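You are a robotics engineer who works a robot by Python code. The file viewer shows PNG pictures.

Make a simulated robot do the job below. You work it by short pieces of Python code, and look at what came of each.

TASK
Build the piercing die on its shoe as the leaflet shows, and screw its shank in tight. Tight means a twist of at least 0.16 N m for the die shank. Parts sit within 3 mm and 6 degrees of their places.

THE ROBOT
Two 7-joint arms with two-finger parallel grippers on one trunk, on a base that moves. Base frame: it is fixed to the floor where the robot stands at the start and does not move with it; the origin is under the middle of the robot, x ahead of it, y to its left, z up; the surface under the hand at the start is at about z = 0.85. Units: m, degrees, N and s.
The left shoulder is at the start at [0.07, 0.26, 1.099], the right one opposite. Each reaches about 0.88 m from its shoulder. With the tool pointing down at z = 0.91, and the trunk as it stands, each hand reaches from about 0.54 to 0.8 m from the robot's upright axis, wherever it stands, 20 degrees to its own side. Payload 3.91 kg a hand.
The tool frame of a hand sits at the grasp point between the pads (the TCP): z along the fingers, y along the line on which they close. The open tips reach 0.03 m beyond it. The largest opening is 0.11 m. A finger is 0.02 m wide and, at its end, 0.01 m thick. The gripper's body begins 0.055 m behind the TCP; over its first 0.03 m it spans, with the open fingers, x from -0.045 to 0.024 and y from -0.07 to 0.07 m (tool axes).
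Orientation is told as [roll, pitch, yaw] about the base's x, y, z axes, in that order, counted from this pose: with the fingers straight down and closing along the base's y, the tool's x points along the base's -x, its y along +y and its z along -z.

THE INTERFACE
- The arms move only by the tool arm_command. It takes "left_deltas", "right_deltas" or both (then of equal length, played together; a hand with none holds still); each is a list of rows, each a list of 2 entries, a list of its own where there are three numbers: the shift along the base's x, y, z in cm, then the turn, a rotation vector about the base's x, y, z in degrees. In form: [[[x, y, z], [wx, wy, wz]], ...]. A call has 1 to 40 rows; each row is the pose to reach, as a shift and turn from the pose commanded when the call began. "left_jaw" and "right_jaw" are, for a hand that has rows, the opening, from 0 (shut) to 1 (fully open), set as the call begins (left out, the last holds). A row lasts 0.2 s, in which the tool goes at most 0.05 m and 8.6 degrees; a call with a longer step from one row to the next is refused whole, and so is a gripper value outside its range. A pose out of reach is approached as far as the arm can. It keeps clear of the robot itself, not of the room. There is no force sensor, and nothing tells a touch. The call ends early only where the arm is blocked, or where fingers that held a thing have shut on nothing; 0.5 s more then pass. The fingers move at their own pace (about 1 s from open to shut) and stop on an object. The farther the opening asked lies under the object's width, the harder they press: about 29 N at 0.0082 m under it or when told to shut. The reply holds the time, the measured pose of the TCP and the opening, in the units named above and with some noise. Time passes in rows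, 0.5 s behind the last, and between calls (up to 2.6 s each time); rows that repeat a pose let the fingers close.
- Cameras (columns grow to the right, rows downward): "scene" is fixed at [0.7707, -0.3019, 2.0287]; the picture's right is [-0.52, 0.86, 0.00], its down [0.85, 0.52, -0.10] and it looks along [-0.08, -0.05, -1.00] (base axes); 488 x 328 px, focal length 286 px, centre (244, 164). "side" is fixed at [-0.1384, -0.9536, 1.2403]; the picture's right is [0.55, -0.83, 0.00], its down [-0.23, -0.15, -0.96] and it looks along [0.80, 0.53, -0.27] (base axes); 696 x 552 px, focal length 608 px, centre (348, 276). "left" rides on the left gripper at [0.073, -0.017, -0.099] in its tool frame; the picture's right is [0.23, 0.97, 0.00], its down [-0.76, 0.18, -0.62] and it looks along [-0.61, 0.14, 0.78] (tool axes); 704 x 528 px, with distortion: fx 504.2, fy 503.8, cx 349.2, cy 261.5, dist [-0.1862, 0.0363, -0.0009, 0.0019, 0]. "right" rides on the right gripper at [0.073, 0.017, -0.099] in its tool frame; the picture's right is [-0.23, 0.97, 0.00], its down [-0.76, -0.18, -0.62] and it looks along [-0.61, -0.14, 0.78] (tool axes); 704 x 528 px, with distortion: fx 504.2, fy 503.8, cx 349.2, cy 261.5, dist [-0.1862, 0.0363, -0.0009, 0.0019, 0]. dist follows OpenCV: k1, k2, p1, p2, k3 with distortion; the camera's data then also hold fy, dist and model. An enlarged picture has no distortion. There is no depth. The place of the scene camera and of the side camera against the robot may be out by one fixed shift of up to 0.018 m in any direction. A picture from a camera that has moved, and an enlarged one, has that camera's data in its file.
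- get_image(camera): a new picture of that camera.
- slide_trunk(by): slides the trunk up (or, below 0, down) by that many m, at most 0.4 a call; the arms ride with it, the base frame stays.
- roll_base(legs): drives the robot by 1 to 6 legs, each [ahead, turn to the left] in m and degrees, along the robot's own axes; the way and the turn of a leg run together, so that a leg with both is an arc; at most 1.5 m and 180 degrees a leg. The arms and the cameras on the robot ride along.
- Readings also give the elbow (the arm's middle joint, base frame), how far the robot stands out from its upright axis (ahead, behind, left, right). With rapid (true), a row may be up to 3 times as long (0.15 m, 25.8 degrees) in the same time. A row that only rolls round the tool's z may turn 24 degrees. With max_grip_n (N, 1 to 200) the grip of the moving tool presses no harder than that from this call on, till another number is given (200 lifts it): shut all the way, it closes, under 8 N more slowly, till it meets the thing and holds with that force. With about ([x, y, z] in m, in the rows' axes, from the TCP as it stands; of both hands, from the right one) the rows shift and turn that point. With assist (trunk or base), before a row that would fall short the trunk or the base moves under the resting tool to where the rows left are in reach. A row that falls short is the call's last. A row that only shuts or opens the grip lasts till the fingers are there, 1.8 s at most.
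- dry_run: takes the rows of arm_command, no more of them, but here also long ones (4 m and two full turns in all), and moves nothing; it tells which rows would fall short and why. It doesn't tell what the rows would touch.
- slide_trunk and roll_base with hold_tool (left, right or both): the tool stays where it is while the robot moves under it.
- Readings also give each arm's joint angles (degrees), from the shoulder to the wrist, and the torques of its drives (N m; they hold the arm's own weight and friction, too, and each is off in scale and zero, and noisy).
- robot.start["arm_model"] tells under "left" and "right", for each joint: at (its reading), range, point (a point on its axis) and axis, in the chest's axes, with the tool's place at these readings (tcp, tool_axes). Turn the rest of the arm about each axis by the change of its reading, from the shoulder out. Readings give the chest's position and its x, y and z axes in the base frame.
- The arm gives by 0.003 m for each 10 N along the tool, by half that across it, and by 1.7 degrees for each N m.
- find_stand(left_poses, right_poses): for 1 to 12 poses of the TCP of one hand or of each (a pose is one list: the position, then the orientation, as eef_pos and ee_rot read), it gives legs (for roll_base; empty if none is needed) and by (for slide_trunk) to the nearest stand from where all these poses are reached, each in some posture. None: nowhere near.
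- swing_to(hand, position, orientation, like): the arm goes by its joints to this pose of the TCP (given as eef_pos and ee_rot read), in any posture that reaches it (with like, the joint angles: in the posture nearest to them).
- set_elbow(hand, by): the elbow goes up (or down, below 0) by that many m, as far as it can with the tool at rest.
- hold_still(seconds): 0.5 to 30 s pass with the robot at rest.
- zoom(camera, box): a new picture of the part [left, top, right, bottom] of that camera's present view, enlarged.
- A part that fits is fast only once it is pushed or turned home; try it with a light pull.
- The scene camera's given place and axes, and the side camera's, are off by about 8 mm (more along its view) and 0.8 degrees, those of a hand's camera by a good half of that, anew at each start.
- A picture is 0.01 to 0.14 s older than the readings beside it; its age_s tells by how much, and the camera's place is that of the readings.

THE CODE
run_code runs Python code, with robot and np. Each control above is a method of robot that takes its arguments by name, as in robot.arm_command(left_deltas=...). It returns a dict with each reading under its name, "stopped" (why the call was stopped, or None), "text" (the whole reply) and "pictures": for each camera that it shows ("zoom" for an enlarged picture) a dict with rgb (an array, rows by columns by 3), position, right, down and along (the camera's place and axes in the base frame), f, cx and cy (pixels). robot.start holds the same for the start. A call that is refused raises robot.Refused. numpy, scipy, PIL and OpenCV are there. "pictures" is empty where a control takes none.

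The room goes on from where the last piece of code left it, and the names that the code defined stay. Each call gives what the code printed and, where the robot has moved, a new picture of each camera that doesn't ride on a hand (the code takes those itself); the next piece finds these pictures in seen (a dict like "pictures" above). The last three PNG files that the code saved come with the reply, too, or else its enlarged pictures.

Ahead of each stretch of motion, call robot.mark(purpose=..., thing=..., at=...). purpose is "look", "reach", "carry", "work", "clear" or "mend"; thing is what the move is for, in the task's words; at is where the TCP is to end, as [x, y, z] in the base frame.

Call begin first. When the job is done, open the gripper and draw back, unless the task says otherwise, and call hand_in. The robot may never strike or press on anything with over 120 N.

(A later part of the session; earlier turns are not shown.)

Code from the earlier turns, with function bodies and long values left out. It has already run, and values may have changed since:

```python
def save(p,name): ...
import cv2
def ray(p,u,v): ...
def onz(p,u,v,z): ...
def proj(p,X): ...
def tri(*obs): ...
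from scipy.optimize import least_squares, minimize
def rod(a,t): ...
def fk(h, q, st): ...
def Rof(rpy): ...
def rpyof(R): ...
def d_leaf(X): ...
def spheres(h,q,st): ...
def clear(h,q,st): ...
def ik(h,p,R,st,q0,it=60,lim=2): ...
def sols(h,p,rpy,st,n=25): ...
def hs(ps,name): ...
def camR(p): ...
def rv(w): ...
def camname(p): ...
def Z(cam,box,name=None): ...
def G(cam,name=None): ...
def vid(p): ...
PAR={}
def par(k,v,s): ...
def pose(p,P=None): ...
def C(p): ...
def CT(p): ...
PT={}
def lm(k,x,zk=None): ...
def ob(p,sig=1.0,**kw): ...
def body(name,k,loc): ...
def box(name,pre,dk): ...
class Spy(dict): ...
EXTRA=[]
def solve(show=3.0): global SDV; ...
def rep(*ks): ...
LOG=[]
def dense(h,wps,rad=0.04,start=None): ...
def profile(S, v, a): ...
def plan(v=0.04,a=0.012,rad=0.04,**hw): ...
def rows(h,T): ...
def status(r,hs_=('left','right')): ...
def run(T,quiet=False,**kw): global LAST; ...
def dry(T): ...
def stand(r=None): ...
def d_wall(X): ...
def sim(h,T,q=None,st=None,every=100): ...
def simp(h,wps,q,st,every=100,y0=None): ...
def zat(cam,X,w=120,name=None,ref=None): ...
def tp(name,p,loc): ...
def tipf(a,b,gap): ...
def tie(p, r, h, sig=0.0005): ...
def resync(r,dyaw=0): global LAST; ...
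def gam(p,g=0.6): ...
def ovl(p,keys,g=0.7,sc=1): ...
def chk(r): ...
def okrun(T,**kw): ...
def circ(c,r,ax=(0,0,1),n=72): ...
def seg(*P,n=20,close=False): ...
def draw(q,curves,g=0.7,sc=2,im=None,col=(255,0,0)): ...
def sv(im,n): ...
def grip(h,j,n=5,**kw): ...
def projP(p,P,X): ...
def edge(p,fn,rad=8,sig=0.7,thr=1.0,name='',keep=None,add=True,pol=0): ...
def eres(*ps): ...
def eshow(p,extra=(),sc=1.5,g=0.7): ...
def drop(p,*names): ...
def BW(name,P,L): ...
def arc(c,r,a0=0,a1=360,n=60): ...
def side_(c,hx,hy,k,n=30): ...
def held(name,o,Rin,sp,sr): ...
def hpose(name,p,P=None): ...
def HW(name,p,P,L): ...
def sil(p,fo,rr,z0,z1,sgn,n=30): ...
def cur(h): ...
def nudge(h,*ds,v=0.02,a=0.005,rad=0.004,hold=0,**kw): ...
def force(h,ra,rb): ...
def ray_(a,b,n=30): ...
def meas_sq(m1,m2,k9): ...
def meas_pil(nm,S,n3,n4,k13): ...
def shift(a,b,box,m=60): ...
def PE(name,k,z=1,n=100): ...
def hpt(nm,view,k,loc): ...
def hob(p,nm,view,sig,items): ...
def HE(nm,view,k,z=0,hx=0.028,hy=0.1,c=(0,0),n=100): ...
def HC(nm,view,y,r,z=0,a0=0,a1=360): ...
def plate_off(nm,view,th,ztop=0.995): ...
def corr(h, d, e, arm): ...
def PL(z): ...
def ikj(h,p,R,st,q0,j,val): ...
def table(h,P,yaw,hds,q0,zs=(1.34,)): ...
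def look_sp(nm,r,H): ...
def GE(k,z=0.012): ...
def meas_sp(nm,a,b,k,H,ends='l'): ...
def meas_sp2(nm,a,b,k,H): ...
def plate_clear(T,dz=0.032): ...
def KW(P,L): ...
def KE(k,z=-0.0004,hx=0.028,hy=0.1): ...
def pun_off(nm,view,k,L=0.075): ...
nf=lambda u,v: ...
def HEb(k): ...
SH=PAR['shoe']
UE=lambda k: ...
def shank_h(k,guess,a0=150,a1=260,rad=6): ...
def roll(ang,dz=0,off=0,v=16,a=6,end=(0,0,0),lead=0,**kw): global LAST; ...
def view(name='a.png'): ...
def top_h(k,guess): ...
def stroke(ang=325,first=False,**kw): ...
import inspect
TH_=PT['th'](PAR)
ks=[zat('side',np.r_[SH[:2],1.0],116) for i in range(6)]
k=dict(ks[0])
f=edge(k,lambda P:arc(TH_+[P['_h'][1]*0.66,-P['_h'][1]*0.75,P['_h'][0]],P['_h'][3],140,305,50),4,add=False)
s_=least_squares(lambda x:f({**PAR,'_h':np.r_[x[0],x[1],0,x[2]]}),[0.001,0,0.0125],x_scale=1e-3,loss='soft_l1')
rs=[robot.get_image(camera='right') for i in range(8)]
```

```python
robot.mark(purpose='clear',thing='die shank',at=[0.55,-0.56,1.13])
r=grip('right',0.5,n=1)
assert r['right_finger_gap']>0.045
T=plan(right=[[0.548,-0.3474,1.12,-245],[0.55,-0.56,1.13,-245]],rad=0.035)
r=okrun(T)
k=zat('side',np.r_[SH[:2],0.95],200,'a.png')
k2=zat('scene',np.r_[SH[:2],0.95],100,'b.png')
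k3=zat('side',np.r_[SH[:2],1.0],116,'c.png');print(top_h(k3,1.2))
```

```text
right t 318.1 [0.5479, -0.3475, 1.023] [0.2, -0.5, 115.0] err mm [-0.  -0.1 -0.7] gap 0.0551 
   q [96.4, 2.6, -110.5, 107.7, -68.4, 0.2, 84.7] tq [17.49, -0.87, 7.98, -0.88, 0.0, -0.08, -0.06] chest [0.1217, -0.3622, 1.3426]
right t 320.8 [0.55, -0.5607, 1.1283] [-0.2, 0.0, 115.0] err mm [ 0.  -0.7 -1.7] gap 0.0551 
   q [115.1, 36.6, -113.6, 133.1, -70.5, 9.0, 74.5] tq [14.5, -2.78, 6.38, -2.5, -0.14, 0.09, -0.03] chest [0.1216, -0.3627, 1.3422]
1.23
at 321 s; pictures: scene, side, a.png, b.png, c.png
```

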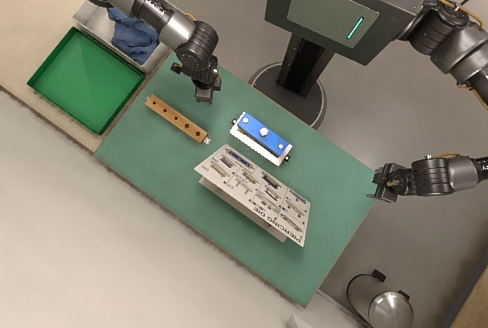

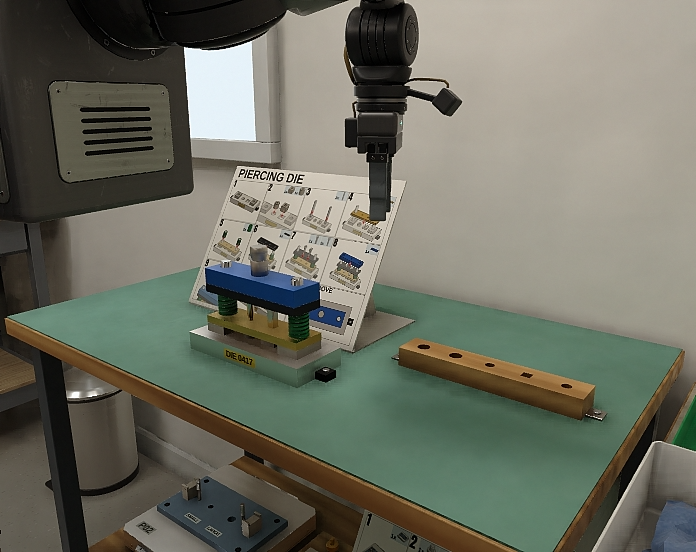

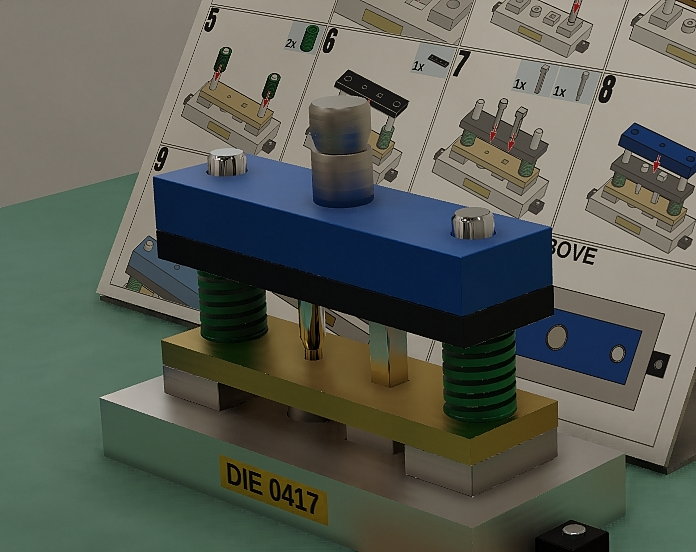

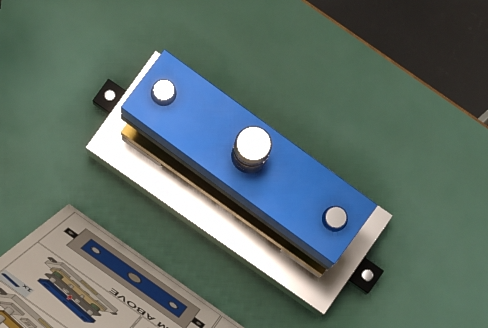

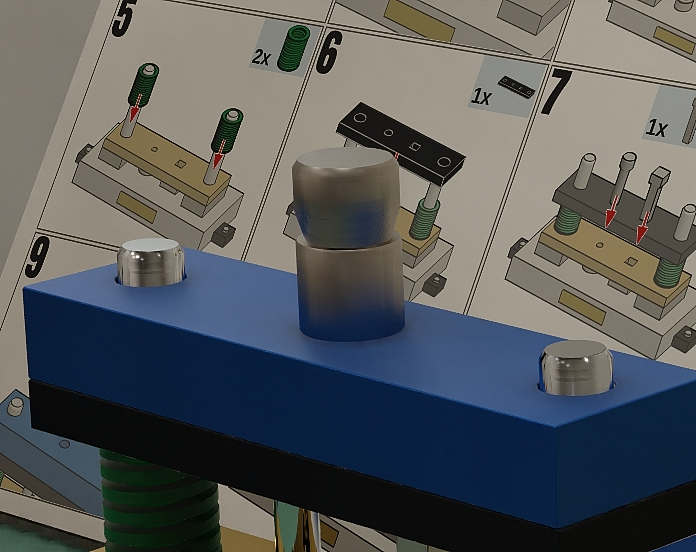

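```python
s0=robot.start['pictures']
a=np.hstack([cv2.resize(s0['scene']['rgb'],None,fx=1.5,fy=1.5,interpolation=cv2.INTER_CUBIC),cv2.resize(seen['scene']['rgb'],None,fx=1.5,fy=1.5,interpolation=cv2.INTER_CUBIC)]);sv(a,'a.png')
b=np.hstack([s0['side']['rgb'],seen['side']['rgb']]);sv(gam(b,0.8),'b.png')
k=zat('side',np.r_[SH[:2],0.905],130);sv(gam(k,0.55),'c.png')
```

```text
at 321 s; pictures: a.png, b.png, c.png
```

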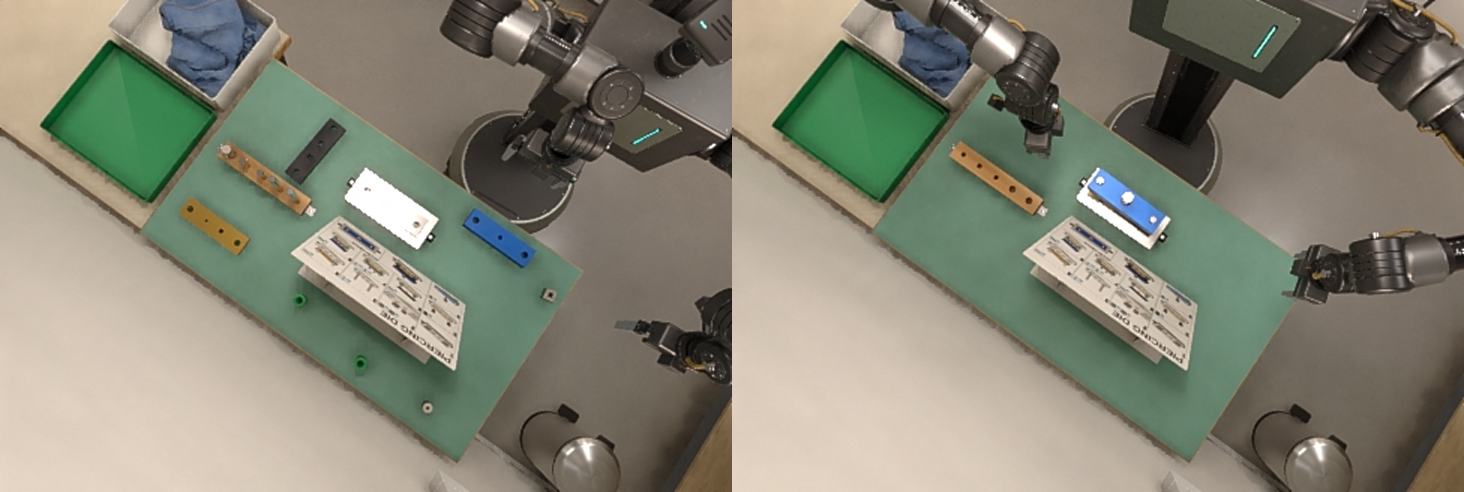

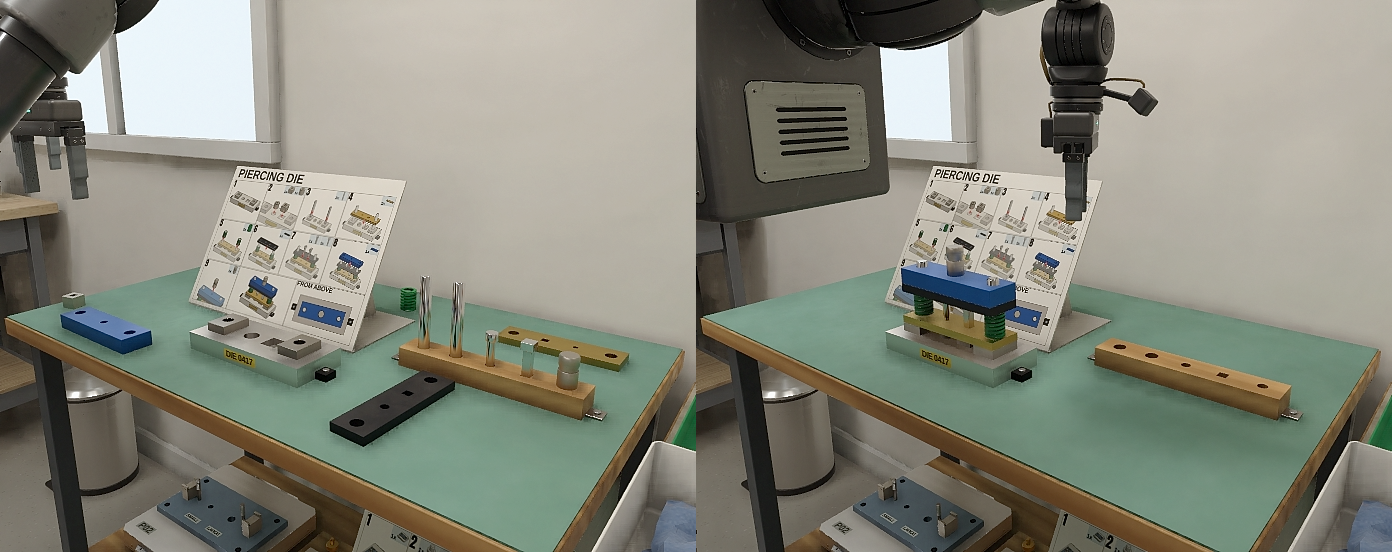

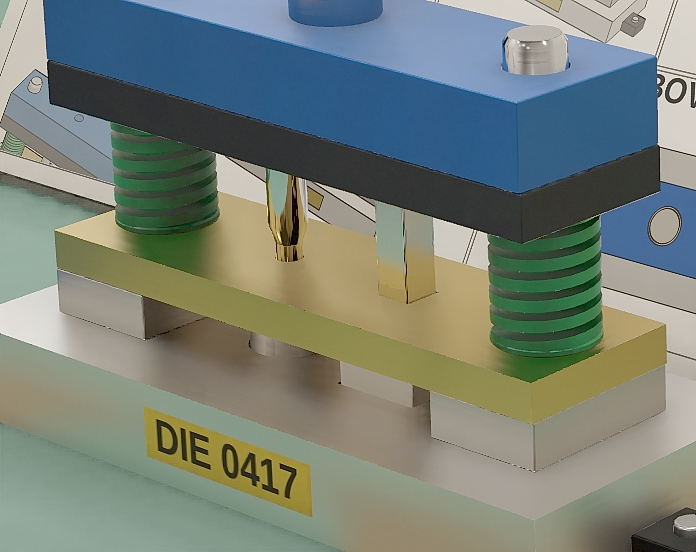

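Request:
hand_in()

```text
Handed in.
```

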